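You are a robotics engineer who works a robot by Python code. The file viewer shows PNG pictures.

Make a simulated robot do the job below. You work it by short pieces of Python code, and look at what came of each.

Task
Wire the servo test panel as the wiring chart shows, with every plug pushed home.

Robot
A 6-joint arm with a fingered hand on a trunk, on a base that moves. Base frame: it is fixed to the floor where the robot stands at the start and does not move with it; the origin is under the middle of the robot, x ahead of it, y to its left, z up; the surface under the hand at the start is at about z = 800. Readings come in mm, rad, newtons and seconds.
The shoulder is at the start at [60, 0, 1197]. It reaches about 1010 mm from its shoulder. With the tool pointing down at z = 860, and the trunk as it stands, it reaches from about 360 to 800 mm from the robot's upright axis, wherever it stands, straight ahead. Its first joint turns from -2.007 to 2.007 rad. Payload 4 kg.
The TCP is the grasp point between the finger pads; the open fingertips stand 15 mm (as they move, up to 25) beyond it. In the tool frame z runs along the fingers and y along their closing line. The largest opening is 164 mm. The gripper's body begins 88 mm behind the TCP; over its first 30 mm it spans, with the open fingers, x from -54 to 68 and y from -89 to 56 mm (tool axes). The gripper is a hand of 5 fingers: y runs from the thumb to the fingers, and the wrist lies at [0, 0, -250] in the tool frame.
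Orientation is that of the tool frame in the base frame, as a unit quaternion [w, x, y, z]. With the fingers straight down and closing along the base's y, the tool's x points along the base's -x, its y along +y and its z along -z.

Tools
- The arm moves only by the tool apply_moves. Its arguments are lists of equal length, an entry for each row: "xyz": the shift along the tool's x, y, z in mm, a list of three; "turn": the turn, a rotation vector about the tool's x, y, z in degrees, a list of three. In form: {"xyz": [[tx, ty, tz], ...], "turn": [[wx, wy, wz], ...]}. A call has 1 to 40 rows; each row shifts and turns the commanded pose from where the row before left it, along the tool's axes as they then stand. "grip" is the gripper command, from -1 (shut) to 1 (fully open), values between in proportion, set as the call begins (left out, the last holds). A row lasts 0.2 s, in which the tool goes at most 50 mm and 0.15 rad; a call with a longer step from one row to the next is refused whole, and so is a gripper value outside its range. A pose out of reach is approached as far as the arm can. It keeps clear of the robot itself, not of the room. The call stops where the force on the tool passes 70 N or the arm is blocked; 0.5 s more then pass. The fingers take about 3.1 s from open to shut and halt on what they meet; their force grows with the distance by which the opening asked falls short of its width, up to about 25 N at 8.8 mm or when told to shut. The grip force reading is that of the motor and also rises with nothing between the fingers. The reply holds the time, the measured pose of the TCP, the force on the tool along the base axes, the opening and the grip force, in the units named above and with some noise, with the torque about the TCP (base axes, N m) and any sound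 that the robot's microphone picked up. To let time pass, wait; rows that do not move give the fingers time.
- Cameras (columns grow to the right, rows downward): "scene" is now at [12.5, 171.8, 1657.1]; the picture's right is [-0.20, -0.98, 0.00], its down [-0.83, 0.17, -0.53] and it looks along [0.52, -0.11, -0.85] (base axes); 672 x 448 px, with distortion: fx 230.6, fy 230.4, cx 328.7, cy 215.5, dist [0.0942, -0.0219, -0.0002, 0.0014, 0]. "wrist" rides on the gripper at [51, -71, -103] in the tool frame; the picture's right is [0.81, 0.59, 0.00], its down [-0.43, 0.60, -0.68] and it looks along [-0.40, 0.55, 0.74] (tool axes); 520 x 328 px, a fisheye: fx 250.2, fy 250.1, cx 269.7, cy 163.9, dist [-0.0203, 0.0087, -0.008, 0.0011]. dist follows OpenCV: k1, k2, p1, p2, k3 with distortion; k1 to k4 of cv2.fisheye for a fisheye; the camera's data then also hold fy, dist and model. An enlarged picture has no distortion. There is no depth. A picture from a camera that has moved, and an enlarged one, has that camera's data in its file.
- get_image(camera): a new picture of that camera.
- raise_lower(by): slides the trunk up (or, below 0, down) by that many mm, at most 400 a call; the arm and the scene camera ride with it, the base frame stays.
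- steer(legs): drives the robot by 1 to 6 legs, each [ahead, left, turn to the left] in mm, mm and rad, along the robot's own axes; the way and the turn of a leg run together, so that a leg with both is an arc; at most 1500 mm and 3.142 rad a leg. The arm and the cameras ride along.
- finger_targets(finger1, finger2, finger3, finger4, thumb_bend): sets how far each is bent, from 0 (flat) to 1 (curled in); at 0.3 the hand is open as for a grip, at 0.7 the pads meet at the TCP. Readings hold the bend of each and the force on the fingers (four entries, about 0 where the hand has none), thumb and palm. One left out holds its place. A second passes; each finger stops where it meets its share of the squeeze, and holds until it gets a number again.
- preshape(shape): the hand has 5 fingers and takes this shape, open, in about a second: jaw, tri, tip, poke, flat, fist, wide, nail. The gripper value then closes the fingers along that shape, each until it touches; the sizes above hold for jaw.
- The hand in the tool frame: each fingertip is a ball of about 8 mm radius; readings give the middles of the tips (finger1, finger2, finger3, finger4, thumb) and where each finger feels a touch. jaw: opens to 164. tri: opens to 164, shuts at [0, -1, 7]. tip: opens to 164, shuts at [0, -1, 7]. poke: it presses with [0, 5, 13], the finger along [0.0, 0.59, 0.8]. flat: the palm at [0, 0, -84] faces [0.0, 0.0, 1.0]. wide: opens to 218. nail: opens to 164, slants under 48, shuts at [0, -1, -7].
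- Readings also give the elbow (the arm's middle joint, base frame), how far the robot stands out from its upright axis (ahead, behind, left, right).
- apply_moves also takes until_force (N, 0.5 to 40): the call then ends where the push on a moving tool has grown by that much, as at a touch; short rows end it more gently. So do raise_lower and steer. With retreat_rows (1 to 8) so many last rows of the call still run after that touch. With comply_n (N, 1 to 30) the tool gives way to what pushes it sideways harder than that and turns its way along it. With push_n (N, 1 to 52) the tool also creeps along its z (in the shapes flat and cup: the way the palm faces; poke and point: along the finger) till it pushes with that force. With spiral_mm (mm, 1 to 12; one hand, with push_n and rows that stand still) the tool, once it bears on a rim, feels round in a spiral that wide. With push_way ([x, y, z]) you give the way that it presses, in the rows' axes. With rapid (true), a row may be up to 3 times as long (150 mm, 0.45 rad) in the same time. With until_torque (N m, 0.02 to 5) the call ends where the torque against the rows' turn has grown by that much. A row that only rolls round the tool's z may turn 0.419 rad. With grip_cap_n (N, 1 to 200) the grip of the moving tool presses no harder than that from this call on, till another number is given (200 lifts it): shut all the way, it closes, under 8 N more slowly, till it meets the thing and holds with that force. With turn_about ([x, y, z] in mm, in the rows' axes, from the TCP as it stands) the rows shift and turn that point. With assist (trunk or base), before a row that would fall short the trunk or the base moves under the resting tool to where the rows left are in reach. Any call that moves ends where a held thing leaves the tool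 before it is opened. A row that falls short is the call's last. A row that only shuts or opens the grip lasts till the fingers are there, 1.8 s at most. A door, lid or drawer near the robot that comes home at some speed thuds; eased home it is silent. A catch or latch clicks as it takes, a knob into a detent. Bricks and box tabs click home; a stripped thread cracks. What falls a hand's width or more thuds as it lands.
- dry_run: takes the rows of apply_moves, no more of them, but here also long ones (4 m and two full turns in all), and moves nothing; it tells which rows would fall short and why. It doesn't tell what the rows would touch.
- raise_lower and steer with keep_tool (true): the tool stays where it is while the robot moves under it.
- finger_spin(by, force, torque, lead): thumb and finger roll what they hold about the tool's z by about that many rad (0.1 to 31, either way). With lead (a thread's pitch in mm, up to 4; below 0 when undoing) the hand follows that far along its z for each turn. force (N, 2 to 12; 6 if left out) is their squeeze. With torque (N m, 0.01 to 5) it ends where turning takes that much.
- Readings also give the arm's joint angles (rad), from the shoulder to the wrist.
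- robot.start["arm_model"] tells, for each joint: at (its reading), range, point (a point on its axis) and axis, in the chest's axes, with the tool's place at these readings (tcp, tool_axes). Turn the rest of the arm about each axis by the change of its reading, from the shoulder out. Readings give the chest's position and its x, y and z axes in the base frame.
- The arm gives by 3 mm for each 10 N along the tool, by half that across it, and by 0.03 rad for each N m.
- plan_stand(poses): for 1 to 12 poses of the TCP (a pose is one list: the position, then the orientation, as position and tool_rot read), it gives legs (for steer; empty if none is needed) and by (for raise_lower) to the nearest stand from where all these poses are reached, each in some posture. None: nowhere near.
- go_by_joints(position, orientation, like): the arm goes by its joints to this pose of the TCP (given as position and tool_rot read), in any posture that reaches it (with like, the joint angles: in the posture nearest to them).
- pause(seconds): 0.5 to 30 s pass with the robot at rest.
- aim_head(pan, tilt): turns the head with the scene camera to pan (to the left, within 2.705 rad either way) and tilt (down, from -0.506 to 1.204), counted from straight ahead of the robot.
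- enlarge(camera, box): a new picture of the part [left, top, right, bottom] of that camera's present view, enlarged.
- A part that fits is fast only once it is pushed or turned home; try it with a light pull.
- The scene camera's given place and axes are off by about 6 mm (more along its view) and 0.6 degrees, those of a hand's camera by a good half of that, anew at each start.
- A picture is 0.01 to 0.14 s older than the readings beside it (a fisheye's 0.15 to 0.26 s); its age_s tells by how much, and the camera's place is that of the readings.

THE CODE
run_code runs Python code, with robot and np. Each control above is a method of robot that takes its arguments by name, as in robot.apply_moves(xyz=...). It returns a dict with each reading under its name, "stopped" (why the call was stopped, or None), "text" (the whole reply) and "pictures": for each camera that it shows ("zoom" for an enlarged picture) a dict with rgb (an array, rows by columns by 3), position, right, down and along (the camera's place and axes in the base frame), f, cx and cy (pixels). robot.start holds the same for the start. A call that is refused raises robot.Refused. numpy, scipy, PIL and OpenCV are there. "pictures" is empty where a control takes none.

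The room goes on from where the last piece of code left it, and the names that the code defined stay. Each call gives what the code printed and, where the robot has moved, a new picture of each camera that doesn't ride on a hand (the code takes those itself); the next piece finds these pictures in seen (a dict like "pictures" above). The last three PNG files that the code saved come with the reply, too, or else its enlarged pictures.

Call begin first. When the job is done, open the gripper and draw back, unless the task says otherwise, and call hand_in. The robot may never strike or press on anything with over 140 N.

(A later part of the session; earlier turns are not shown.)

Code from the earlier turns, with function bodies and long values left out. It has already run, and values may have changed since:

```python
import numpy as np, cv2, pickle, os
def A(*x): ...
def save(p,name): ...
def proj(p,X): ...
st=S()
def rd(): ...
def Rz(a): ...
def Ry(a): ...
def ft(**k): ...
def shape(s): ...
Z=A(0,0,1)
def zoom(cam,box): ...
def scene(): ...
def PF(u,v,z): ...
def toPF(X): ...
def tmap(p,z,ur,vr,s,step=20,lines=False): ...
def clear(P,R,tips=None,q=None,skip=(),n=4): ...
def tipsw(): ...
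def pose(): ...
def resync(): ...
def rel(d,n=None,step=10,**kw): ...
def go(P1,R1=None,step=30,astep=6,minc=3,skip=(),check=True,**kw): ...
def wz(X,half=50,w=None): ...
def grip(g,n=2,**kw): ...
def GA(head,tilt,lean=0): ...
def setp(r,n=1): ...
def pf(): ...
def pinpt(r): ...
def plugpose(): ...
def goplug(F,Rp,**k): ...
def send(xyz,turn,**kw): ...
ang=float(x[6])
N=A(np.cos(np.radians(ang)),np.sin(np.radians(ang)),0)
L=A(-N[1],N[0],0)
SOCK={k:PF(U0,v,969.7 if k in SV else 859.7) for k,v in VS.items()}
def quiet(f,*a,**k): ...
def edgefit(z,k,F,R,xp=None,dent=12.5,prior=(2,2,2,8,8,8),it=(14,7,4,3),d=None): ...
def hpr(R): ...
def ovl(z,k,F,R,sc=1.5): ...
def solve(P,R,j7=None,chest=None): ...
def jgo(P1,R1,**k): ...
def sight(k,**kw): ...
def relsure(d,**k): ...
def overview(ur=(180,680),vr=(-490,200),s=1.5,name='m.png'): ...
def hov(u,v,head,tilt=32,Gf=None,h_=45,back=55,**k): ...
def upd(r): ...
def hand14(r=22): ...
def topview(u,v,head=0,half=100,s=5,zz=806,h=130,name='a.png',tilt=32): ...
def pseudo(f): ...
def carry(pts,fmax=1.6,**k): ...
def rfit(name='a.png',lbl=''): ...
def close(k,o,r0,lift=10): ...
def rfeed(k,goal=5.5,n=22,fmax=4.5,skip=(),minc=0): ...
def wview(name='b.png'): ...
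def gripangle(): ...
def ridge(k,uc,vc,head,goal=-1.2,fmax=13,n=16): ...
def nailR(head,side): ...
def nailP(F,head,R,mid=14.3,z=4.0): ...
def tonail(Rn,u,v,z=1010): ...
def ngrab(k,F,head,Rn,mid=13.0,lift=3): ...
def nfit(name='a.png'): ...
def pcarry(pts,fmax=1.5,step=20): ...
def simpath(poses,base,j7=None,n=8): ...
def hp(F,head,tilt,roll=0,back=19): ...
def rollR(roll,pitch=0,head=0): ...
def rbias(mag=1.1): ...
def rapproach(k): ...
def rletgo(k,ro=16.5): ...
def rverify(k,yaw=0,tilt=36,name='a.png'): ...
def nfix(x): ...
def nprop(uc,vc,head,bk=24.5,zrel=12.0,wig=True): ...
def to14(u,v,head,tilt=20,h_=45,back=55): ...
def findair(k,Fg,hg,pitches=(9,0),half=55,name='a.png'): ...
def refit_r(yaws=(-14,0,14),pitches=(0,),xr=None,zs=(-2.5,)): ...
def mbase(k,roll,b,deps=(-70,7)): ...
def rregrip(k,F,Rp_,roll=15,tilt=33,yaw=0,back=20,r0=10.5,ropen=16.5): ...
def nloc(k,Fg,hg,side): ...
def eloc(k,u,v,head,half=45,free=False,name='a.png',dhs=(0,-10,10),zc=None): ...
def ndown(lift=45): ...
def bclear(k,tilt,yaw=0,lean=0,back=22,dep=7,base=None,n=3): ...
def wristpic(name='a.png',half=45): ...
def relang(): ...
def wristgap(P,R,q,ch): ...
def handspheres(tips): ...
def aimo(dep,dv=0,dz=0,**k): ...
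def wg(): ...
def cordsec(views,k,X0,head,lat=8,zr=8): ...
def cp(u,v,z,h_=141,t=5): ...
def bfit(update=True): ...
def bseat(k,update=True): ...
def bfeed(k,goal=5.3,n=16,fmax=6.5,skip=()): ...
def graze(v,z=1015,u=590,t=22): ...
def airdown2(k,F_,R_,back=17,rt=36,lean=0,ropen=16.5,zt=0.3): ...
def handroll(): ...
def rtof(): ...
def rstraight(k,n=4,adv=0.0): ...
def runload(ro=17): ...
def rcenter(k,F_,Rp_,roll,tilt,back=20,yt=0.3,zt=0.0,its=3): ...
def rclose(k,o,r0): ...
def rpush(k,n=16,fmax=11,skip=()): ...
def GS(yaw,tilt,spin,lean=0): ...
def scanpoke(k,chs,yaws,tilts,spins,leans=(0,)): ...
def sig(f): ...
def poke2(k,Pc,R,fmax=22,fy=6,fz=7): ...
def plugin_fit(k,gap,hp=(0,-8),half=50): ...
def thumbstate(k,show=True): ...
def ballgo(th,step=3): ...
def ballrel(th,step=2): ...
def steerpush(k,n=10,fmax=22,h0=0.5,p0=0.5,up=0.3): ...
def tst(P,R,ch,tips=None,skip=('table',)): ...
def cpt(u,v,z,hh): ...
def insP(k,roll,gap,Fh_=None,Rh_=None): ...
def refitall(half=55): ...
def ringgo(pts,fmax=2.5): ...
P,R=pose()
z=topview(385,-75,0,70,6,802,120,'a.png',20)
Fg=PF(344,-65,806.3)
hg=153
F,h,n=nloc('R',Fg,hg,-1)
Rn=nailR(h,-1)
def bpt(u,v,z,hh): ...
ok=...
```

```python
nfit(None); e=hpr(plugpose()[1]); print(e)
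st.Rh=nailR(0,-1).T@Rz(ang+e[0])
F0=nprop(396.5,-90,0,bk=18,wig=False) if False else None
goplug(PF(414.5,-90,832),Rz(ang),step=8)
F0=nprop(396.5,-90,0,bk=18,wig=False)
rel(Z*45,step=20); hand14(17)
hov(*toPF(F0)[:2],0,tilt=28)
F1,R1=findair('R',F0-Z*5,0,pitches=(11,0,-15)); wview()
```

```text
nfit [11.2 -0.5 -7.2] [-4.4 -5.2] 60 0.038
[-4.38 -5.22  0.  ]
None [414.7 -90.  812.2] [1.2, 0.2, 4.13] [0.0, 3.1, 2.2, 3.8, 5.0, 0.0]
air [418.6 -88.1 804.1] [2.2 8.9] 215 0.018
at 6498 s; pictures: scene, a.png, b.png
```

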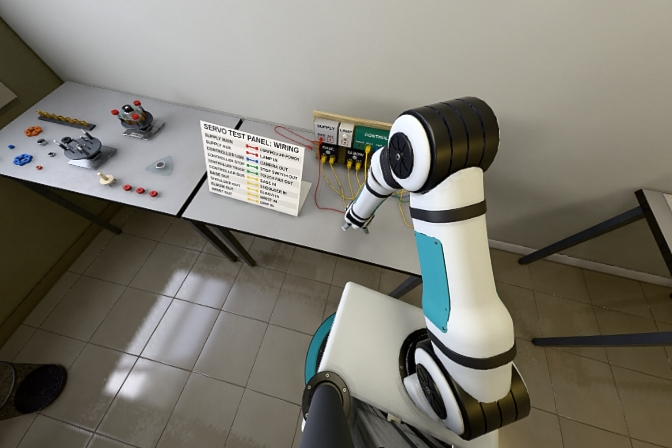

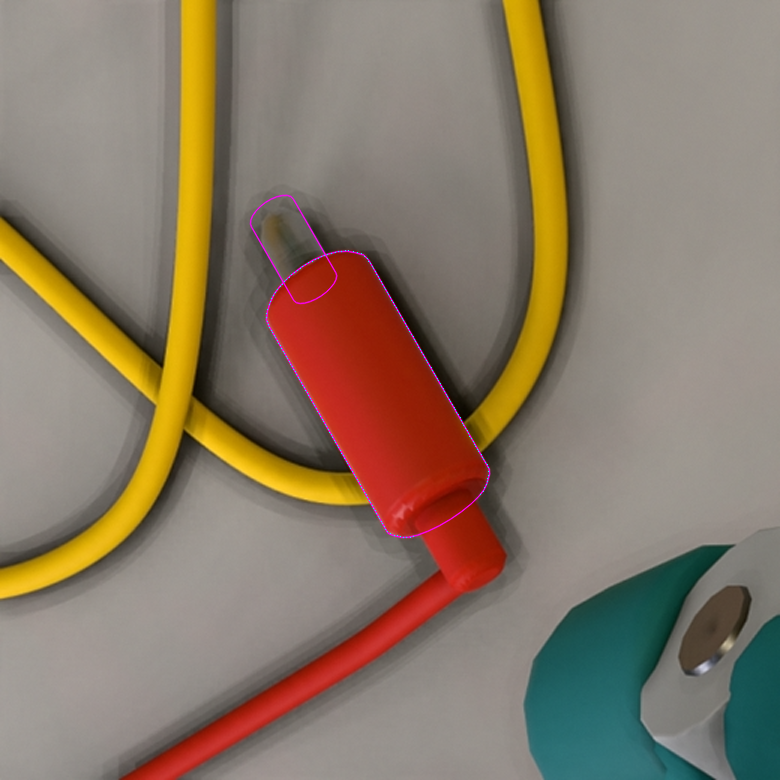

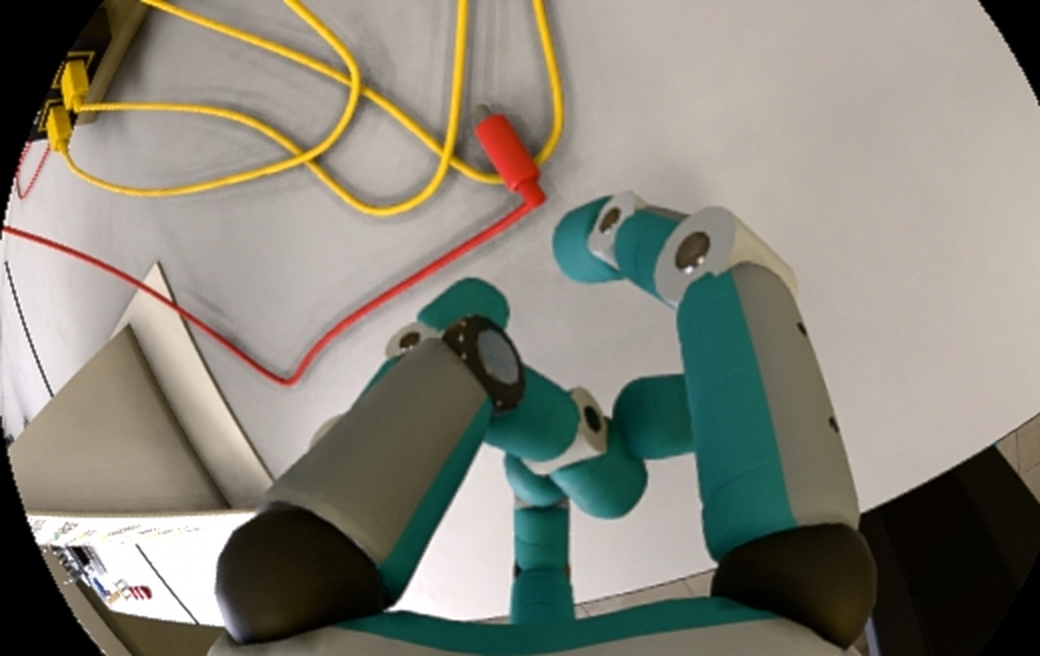

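```python
o=airdown2('R',F1,R1,back=22,rt=37,lean=0,ropen=16.5,zt=0.0)
print([np.round(toPF(t),1) for t in tipsw()], st.r['finger forces'], st.r['fingertips'])
```

```text
pre [22.1  0.7 -5.1] [2.  8.6] 227 (0.1, 0.0) [0.27, 0.26, -0.46]
pre [22.8 -0.6 -1.2] [1.7 8.4] 237 (0.0, 0.0) [0.42, -0.1, 0.65]
pre [22.6  0.  -0.9] [1.6 8.4] 222 (0.1, 0.1) [-0.07, 0.08, 1.09]
[array([ 397.2, -104.4,  811.2]), array([ 355.3, -107.2,  832.2]), array([354.5, -74.7, 831.4]), array([395.1, -73.7, 810.2]), array([344.8, -91.3, 835.3])] [0.1, 0.0, 0.1, 0.1, 0.0, 0.1] [[15.0, -6.2, 6.2], [16.3, 20.8, -32.2], [-16.2, 20.9, -31.4], [-15.7, -4.8, 6.6], [0.1, 28.1, -39.7]]
at 6505 s; pictures: scene, a.png
```

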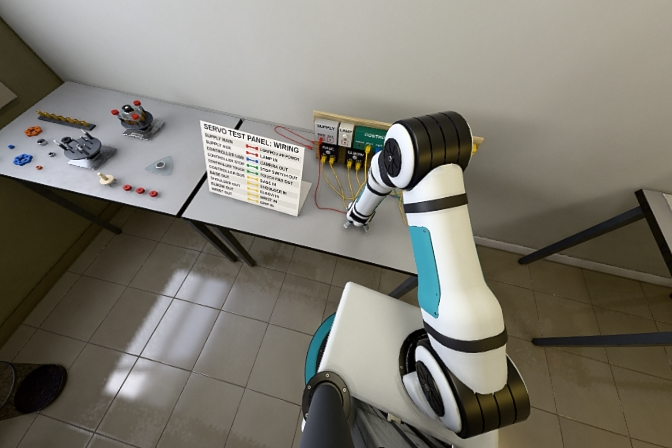

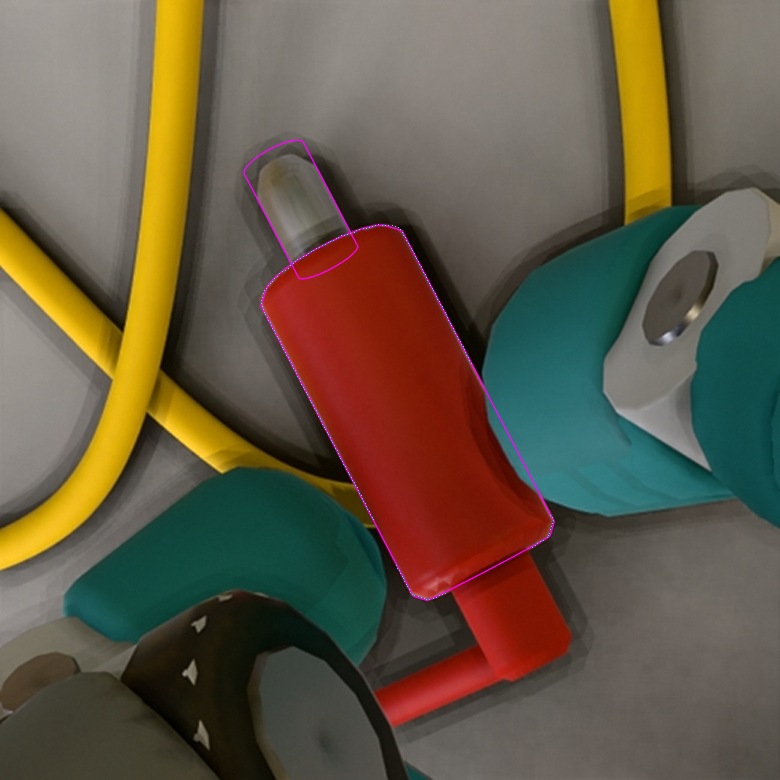

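```python
quiet(relsure,-Z*0.6,n=1,filt=0); rd(); print(pf(),[np.round(toPF(t),1) for t in tipsw()][::3])
e=hpr(o[1]); Ra=Rz(ang+e[0])@Ry(e[1])
print(close('R',(o[0],Ra),10.2)); print(handroll(), gripangle(), pf(), rtof())
```

```text
(0.1, 0.0) [array([ 397.2, -104.4,  810.6]), array([395.1, -73.7, 809.6])]
closed (5.1, 4.5) 9.6 BAD FIT 39
 plug [417.7 -88.6 815. ] [1.6 8.4] rel [24.3  0.3  2.6] n 39 (4.5, 4.8) x 11.4 -10.9
True
-0.1 [-21.0, -15.0] (4.5, 4.8) 36.7
at 6509 s; pictures: scene, a.png
```

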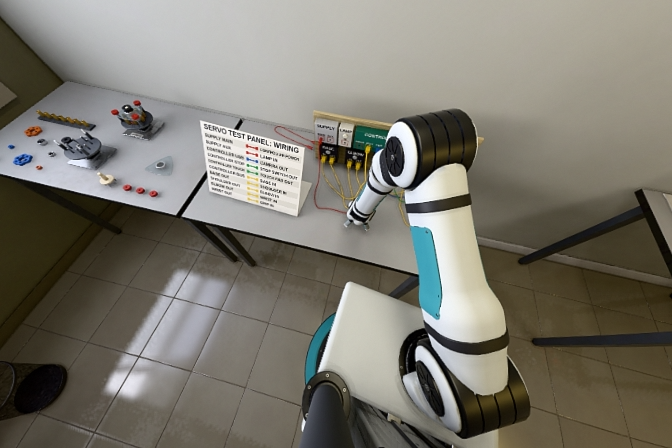

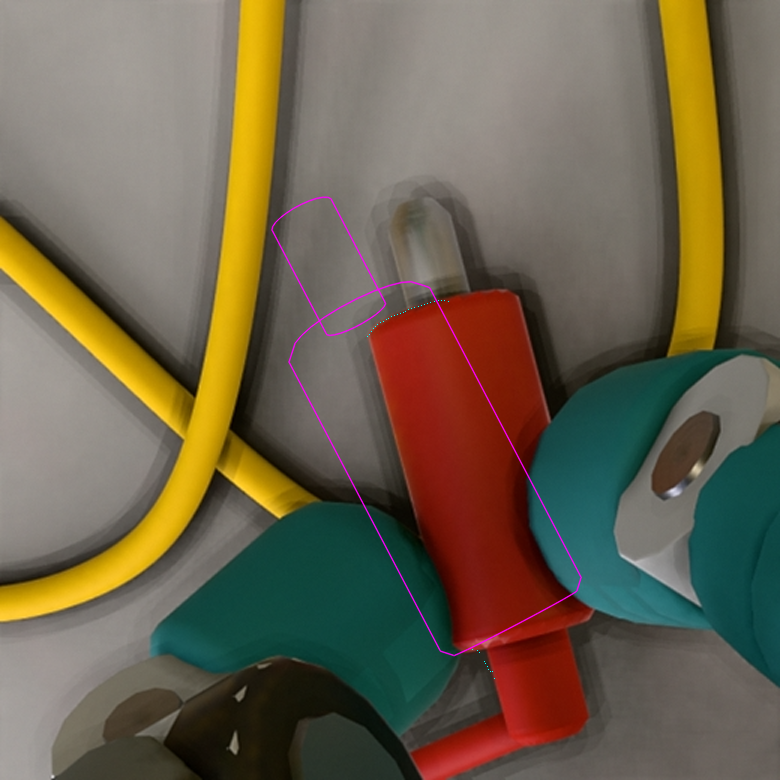

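```python
o2=refitall(); print(toPF(o2[0]))
P,R=pose(); G=P+R@pinpt(12)
ax=o2[0]+o2[1][:,0]*((G-o2[0])@o2[1][:,0]); print('axis at pinch',toPF(ax))
dz=max(0,ax[2]+1.0-810.3)
quiet(rel,-Z*dz-N*2.5,step=1.5,until_force=2.0); rd(); print(dz,st.r['mean force'],pf())
setp(16.5); rd()
z=wz(o2[0]-Z*dz-o2[1][:,0]*14,55); Fa,Ra,inf=edgefit(z,'R',o2[0]-Z*dz-N*2.5,o2[1],prior=(3,3,3,0.01,8,8),it=(24,14,7,4,3)); P,R=pose()
print(toPF(Fa),hpr(Ra),Ra.T@(Fa-(P+R@pinpt(13.0))),inf['n']); save(ovl(z,'R',Fa,Ra),'b.png')
```

```text
151 [-12.6   8. ] [21.3  0.  -5.5] 170 0.019
150 [-12.7   8. ] [21.3  0.3 -5.6] 169 0.019
148 [-12.6   7.9] [21.2 -0.  -5.5] 170 0.022
[415.   -93.78 810.03]
axis at pinch [394.4  -89.16 813.  ]
3.7019606200309454 [-0.43, -0.01, -0.07] (4.5, 4.8)
[413.84 -92.34 805.76] [-13.66   8.62  -0.15] [22.01  1.78 -5.92] 206
at 6512 s; pictures: scene, a.png, b.png
```

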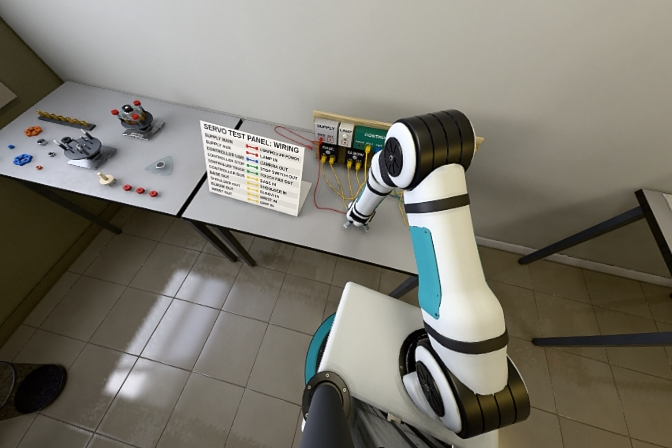

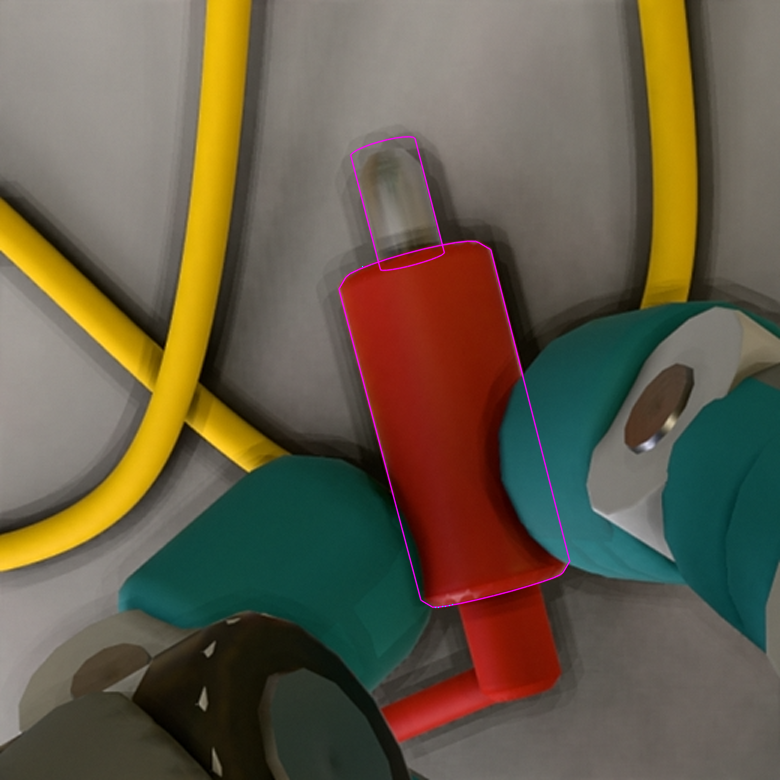

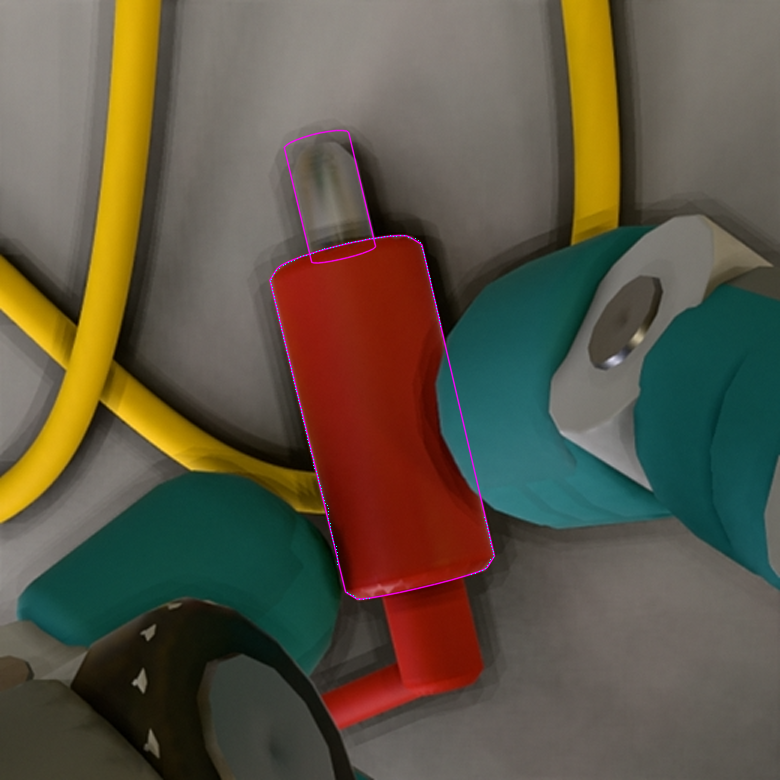

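```python
relsure(Z*12,step=4)
e=hpr(Ra); Ra=Rz(ang+e[0])@Ry(e[1])
o=airdown2('R',Fa,Ra,back=21,rt=37,lean=2,ropen=16.5,zt=0.0)
print([np.round(toPF(t),1) for t in tipsw()][::3], st.r['fingertips'][::3])
def look_(lbl,F_,R_):
    rd(); z=wz(F_-R_[:,0]*14,55); Fa,Ra,inf=edgefit(z,'R',F_,R_,prior=(3,3,3,0.01,8,8),it=(24,14,7,4,3)); P,R=pose()
    tp=st.r['fingertips']; pin=P+R@(A(tp[0])+A(tp[3]))/2
    e=hpr(Ra); Ra=Rz(ang+e[0])@Ry(e[1])
    print(lbl,np.round(toPF(Fa),1),np.round(e[:2],1),'G',np.round(Ra.T@(Fa-(P+R@pinpt(13.0))),1),'tips',np.round(Ra.T@(Fa-pin),1),inf['n'],pf(),gripangle(),st.r['mean force'],tp[0],tp[3])
    save(ovl(z,'R',Fa,Ra),'a.png'); return Fa,Ra
setp(14.3); o=look_('14.3',*o)
```

```text
pre [22.1  0.6 -6.8] [-14.1   9.4] 217 (0.1, 0.0) [-0.2, 0.03, -0.01]
pre [21.4  0.4 -1. ] [-14.4   9.5] 214 (0.0, 0.1) [-0.55, 0.24, 0.86]
pre [21.3  0.2 -0.9] [-14.4   9.4] 205 (0.4, 0.0) [-0.21, 0.37, 0.85]
[array([ 392.2, -102.2,  810.5]), array([398.8, -72.4, 812. ])] [[15.8, -5.7, 6.6], [-14.8, -5.1, 5.8]]
14.3 [415.5 -92.5 805.2] [-16.5   9.2] G [21.9  0.2 -1.3] tips [21.6  0.1 -1.5] 182 (0.3, 0.1) None [-0.56, 0.61, 1.86] [13.8, -3.9, 7.0] [-13.9, -4.9, 7.0]
at 6523 s; pictures: scene, a.png
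```

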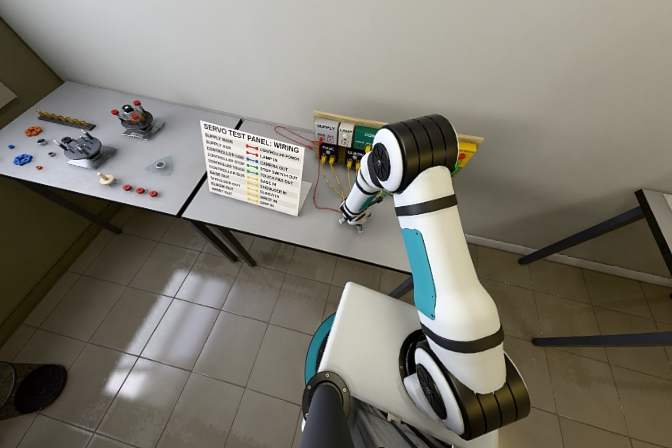

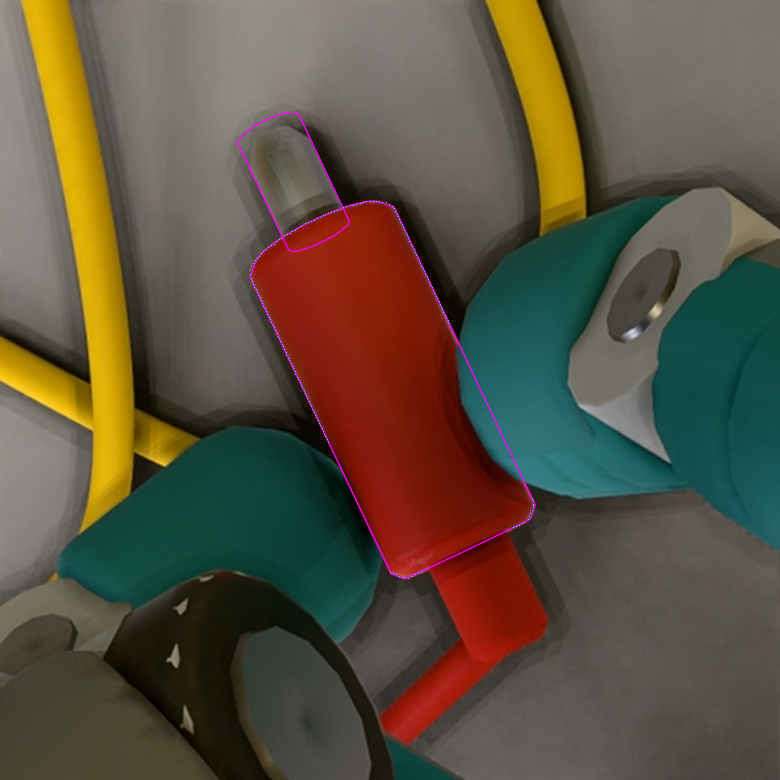

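```python
setp(12.6); o=look_('12.6',*o)
if min(pf())>1.2:
    quiet(relsure,Z*4.5,n=2,filt=0); o=look_('up',o[0]+Z*3.5,o[1])
```

```text
12.6 [415.5 -92.4 805.2] [-16.2   9.3] G [21.9  0.1 -1.2] tips [21.6  0.1 -1.4] 185 (0.3, 0.2) None [-0.48, 0.7, 2.07] [13.8, -3.9, 7.0] [-13.9, -4.9, 7.0]
at 6525 s; pictures: scene, a.png
```

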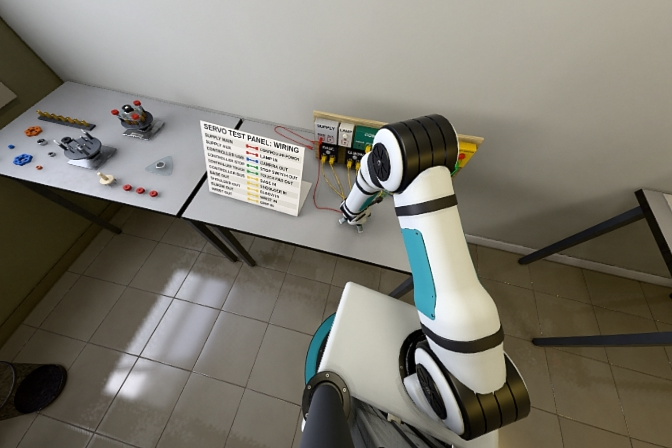

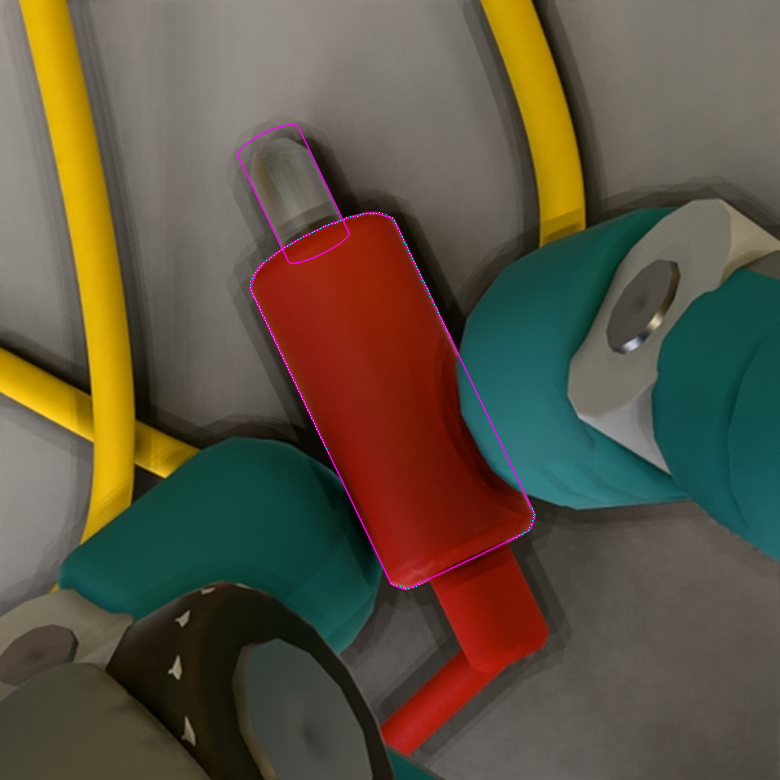

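```python
setp(11.6); o=look_('11.6',*o)
if min(pf())>1.2:
    quiet(relsure,Z*4.5,n=2,filt=0); o=look_('up',o[0]+Z*3.0,o[1])
```

```text
11.6 [414.3 -91.8 804.7] [-13.1   9.7] G [20.7 -0.7 -1.7] tips [21.8  0.  -1.8] 159 (4.9, 4.9) [-12.0, 9.0] [1.12, 1.25, 2.08] [13.0, -4.1, 6.4] [-11.6, -2.3, 6.0]
up [413.9 -90.2 808.9] [-7.4 10. ] G [20.  -1.2 -2.1] tips [21.6  0.7 -2.1] 156 (6.1, 6.0) [-7.0, -5.0] [0.06, 0.36, -0.01] [14.1, -4.0, 6.8] [-10.0, -2.0, 5.3]
at 6528 s; pictures: scene, a.png
```

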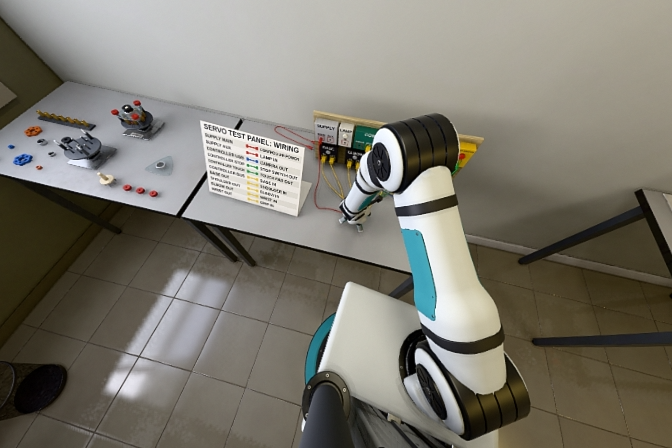

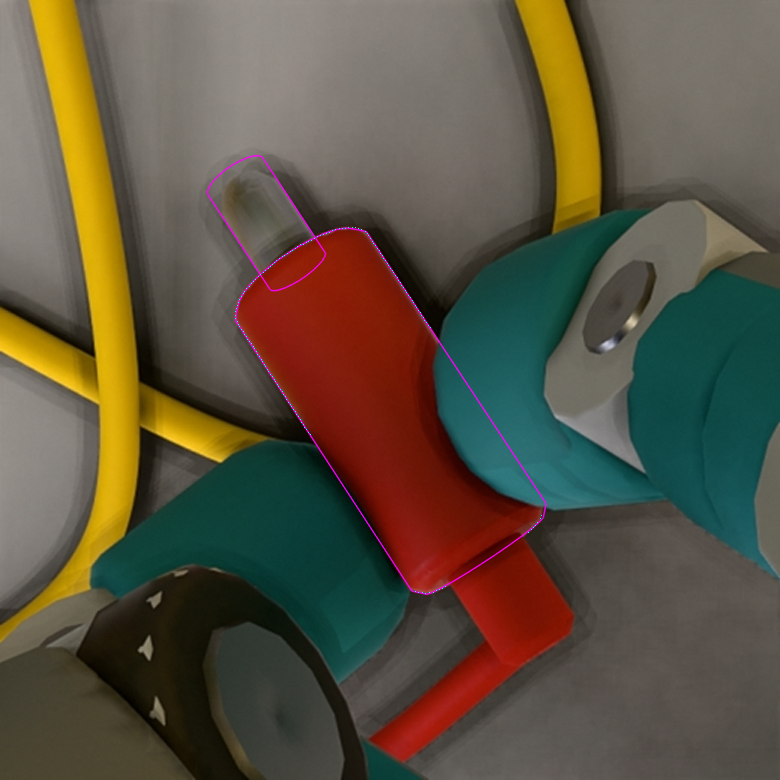

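```python
P,R=pose(); st.k='R'; st.Fh=R.T@(o[0]-P); st.Rh=R.T@o[1]
goplug(o[0]+Z*40,o[1],step=8); rd(); rfit(); print(gripangle(),rtof(),handroll(),st.r['fingertips'][::3])
if st.rel[2]>-2.8 and min(pf())>4:
    ok=carry([(440,-60,920,-3,4),(490,-30,970,0,0)])
    rfit(None)
    for roll in (-15,-20,-25):
        P_,R_=insP('POWER',roll,3.5); m,q=solve(P_,R_)
        print(roll,round(m,2),clear(P_,R_,None,q,(),3))
    print(gripangle(),rtof(),handroll(),st.r['fingertips'][::3]); wview()
```

```text
plug [413.6 -89.8 848. ] [-6.9 10.9] rel [21.7  0.8 -2.3] n 159 (5.9, 6.0) x 14.1 -10.0
[-5.0, -3.0] 39.0 3.2 [[14.1, -4.0, 6.8], [-10.0, -2.0, 5.3]]
(440, -60, 920, -3, 4) F [-0.2 -0.4 -0.3] (6.0, 6.0)
(490, -30, 970, 0, 0) F [ 0.2 -0.   0.2] (6.0, 6.0)
 plug [489.5 -29.8 970.4] [ 0.1 -0.5] rel [21.7  0.9 -2.5] n 159 (6.0, 6.0) x 14.1 -10.0
-15 0.78 [(4.2, 'plugBUS', 'f1l2'), (14.1, 'lamp', 'f4l1'), (14.9, 'upper', 'f4l1')]
-20 0.7 [(6.3, 'plugBUS', 'f1l2'), (14.9, 'lamp', 'f4l1'), (14.9, 'upper', 'f4l1')]
-25 0.62 [(8.5, 'plugBUS', 'f1l2'), (14.9, 'upper', 'f4l1'), (16.5, 'lamp', 'f4l0')]
[-5.0, -6.0] 38.7 3.4 [[14.1, -4.0, 6.8], [-10.0, -2.0, 5.3]]
at 6534 s; pictures: scene, a.png, b.png
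```

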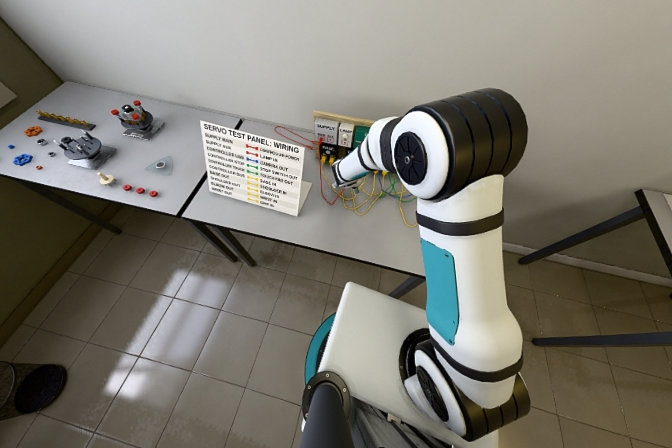

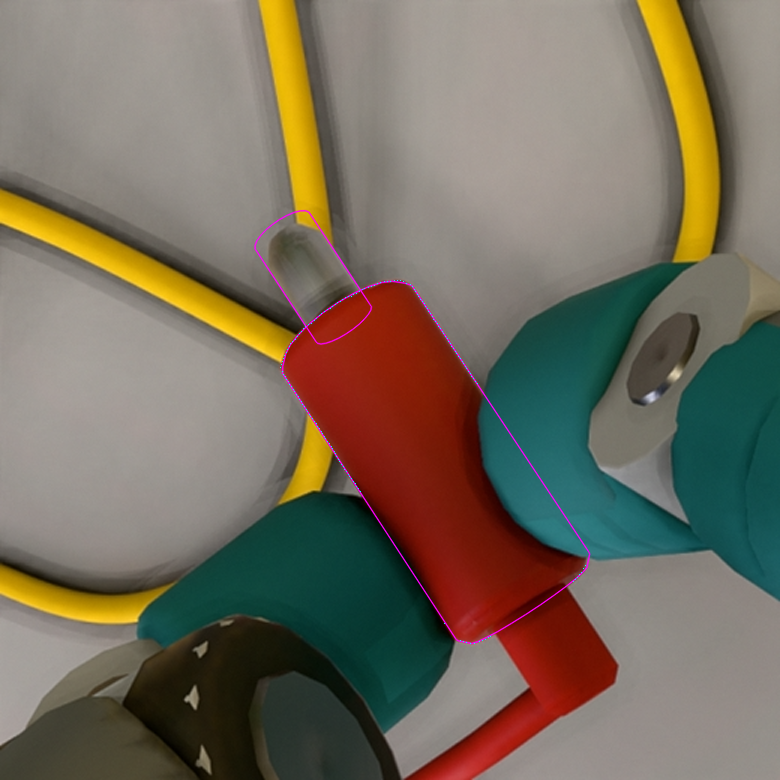

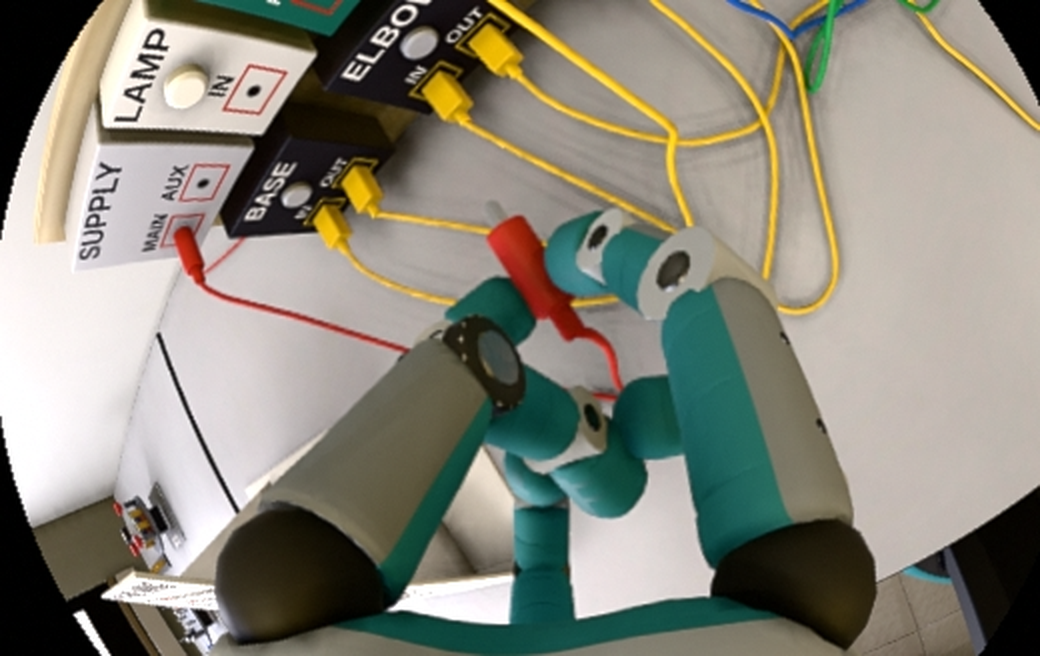

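```python
goplug(SOCK['POWER']-N*65+Z*2,rollR(-22),step=15,astep=5); rd(); rfit(None)
st.sk=None; sight('POWER')
rapproach('POWER'); print(gripangle(), clear(*pose())[:2], st.rel)
```

```text
plug [560.3 -24.3 971.9] [ 0.5 -0.7] rel [21.8 -0.1 -3. ] n 154 (6.0, 6.0) x 14.1 -10.0
sight [ 1.52 -0.87 -0.55] rms 0.03 AUX LAMP POWER
sight [ 0.52 -0.82  0.34] rms 0.02 AUX LAMP POWER
 plug [590.8 -25.6 968.1] [0.1 1.6] rel [21.8 -0.1 -2.9] n 157 (6.0, 6.1) x 14.1 -10.0
sight [ 1.39 -0.81  0.22] rms 0.04 AUX LAMP POWER
 plug [605.2 -25.4 969.5] [-0.4 -1.2] rel [21.8 -0.  -3. ] n 158 (6.0, 6.0) x 14.1 -10.0
bias 0.04 -1.06 gap 12.4 [-2.9  0.  -1.1] [-0.1 -0.2] [ 0.  -0.5 -0.6] (6.0, 6.0)
[-20.0, 13.0] [(7.4, 'plugBUS', 'f1l2'), (22.4, 'upper', 'f4l1')] [21.68 -0.06 -2.79]
at 6542 s; pictures: scene, a.png
```

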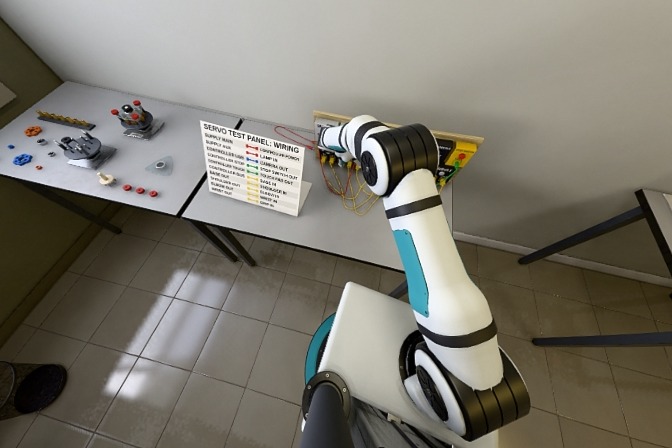

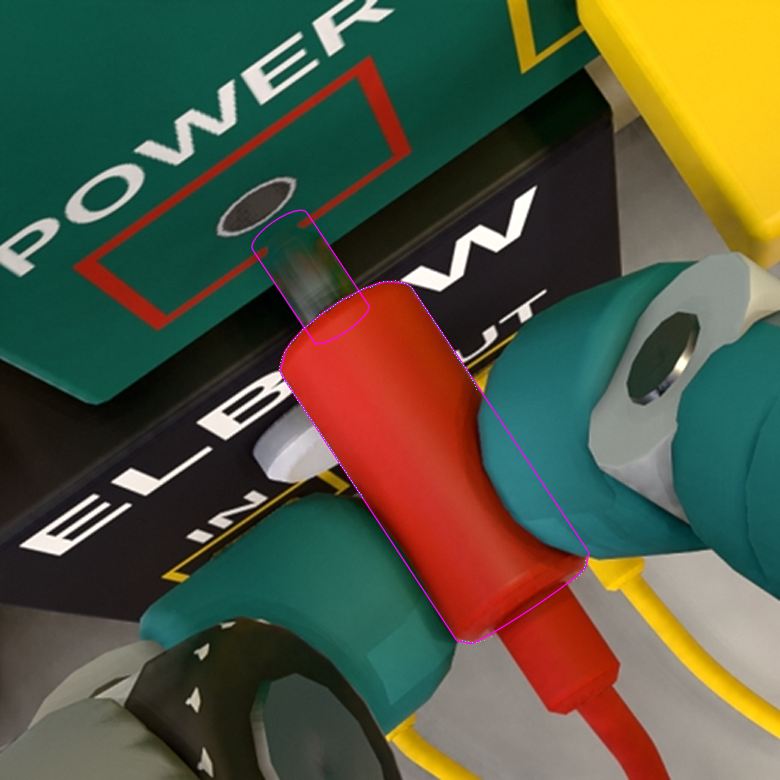

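```python
st.snd=False
out=rfeed('POWER',goal=3.6,fmax=6)
print(out)
```

```text
gap 11.0 tip[-1.5  0.1 -1. ] hp[ 0.  -0.2] rel[21.7 -0.1 -2.7] n155 F[ 0.  -0.2 -0.2] (6.0, 6.1) 
gap 9.6 tip[-0.1  0.1 -0.9] hp[ 0.1 -0.1] rel[21.6 -0.1 -2.6] n148 F[-0.2 -0.2 -0.1] (6.0, 6.0) 
gap 8.8 tip[ 0.7  0.2 -0.9] hp[ 0.3 -0.4] rel[21.6 -0.2 -2.6] n148 F[-0.1 -0.2  0. ] (6.0, 6.0) 
gap 8.7 tip[ 0.8 -0.5 -0.7] hp[-1.1 -0.8] rel[21.5 -0.2 -1.8] n149 F[-0.9 -0.5 -0.4] (6.3, 6.0) 
gap 8.0 tip[ 1.5 -0.9 -0.6] hp[-1.1 -0.8] rel[17.4 -7.3 -2.6] n43 F[-0.7  0.4  0.2] (0.0, 0.0) 
slip
slip
at 6548 s; pictures: scene, a.png
```

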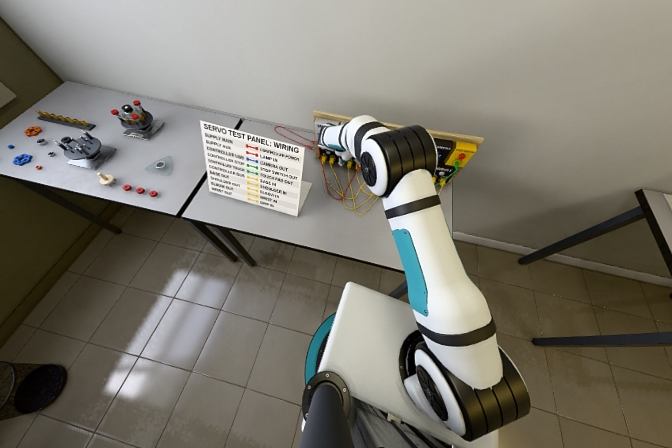

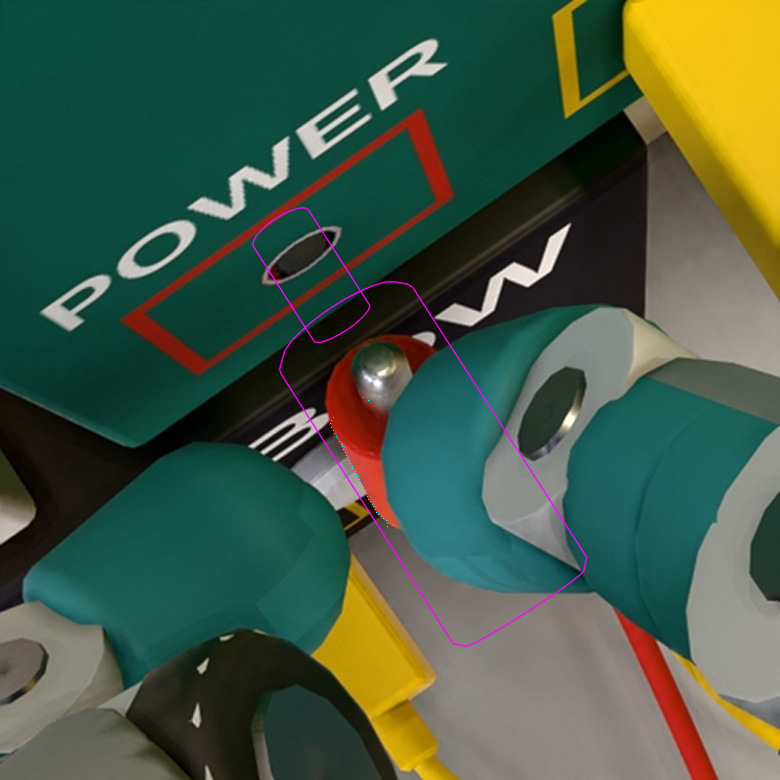

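```python
print(st.r['text'])
rd(); print(st.r['fingertips'],st.r['bend'],st.r['finger forces'])
wview('b.png')
print(pseudo(rd)); print(pseudo(send)); print(pseudo(ft)); print(pseudo(upd))
```

```text
time: 6547.8
position: [592.6, 39.6, 973.0]
tool_rot: [-0.129, 0.687, -0.622, 0.351]
ft_force: [-0.1, -0.3, 0.2]
mean force: [-0.78, 0.32, 0.18]
wrist_torque: [-0.02, -0.02, -0.02]
width: 41.2
grip_force: 0.0
shape: fingers
bend: [0.71, 0.76, 0.76, 0.65, 1.0]
finger forces: [0.0, 0.0, 0.1, 0.0, 0.0, 0.0]
fingertips: [[4.9, -4.7, 4.3], [16.3, 20.8, -32.2], [-16.2, 20.9, -31.4], [-14.6, -9.1, 8.0], [0.1, 28.1, -39.7]]
joint angles: [-0.682, 0.997, 0.0, 1.281, -1.079, 0.757, -1.778]
elbow: [168.6, -109.1, 1389.6]
trunk travel left (down, up): [-759.0, 231.0]
robot x, y, heading: [-137.7, -306.9, -0.0]
stands out: [753.0, 327.0, 461.0, 317.0]
chest position: [-133.7, -303.0, 1230.3]
chest axes: [[1.0, -0.0032, -0.0018], [0.0032, 1.0, -0.0025], [0.0018, 0.0025, 1.0]]
head pan, tilt: [0.351, 1.052]
[[11.3, -3.8, 6.9], [16.3, 20.8, -32.2], [-16.2, 20.9, -31.4], [-11.8, -3.5, 7.2], [0.1, 28.1, -39.7]] [0.68, 0.76, 0.76, 0.68, 1.0] [0.1, 0.1, 0.0, 0.1, 0.1, 0.1]
  upd robot .pause|self 0.5 ('seconds',) ()1 ()1 ret 
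  copy pop_exce reraise
  0 None import_n =>io 0 None import_n =>contextlib
  'until_force' kw contains JF
  io .StringIO|self ()0 =>b
  contextlib .redirect_stdout|self b ()1 before_w _send xyz, turn tup2 map0 kw dict_mer ()1 =>r None None None ()2 push_exc with_exc to_bool JT reraise pop_exce J
  r 'stopped' [] to_bool JF print 'stop:' r 'stopped' [] None 45 binary_s ()2
  r ret 
  _send xyz, turn tup2 map0 kw dict_mer ()1 ret 
  upd robot .finger_targets () map0 k dict_mer ()1 ()1 ret 
  'position' r contains JF
  r st =>r
  'heard' r contains JF SND .append|self r 'time' [] r 'heard' [] tup2 ()1 True st =>snd print '!! heard' r 'heard' [] r 'time' [] ()3
  r ret
at 6549 s; pictures: scene, b.png
```

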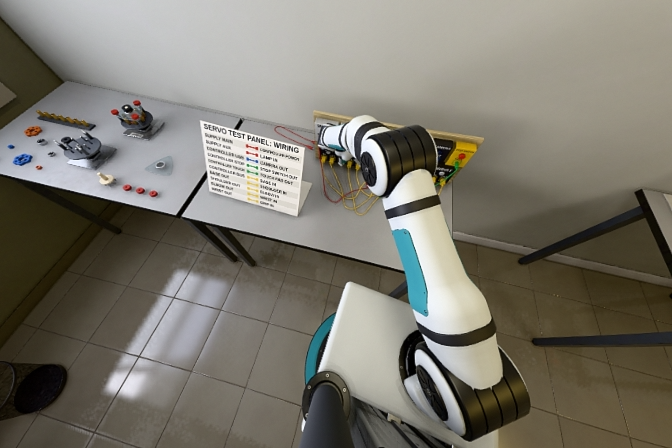

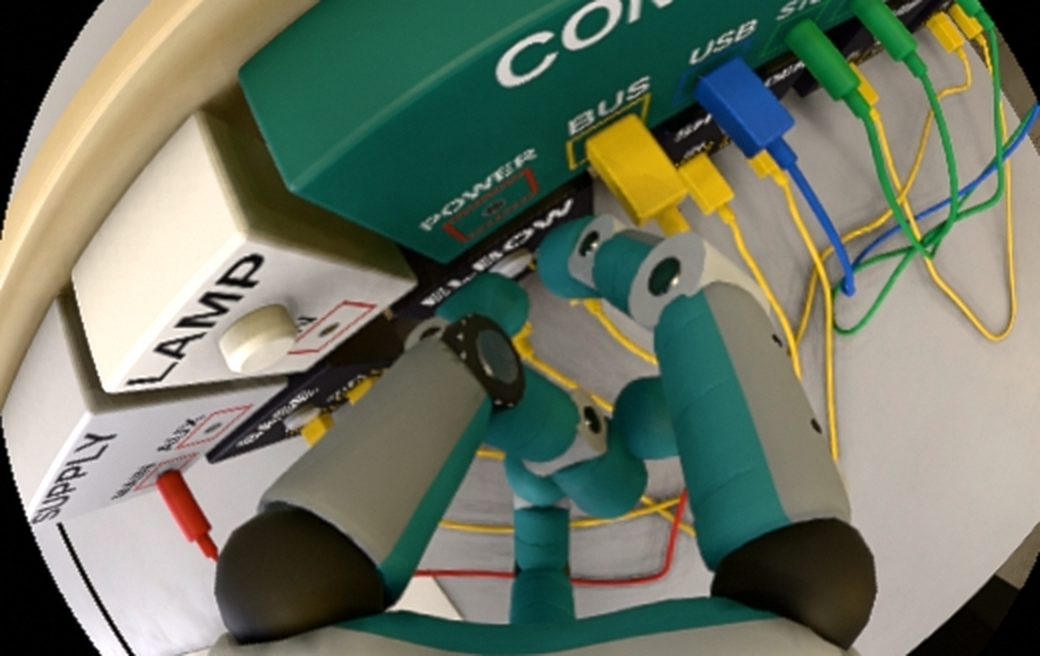

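```python
P,R=pose(); go(P-N*60+Z*40,R,12); setp(17)
jgo(PF(400,-330,1130),GA(-10,30)); rd(); resync()
z=overview((280,720),(-260,220),2.4)
sc=scene(); u,v=proj(sc,PF(560,-20,830))
z2=zoom('scene',[u-45,v-30,u+45,v+30]); save(z2['rgb'],'a.png')
```

```text
at 6556 s; pictures: scene, m.png, a.png
```

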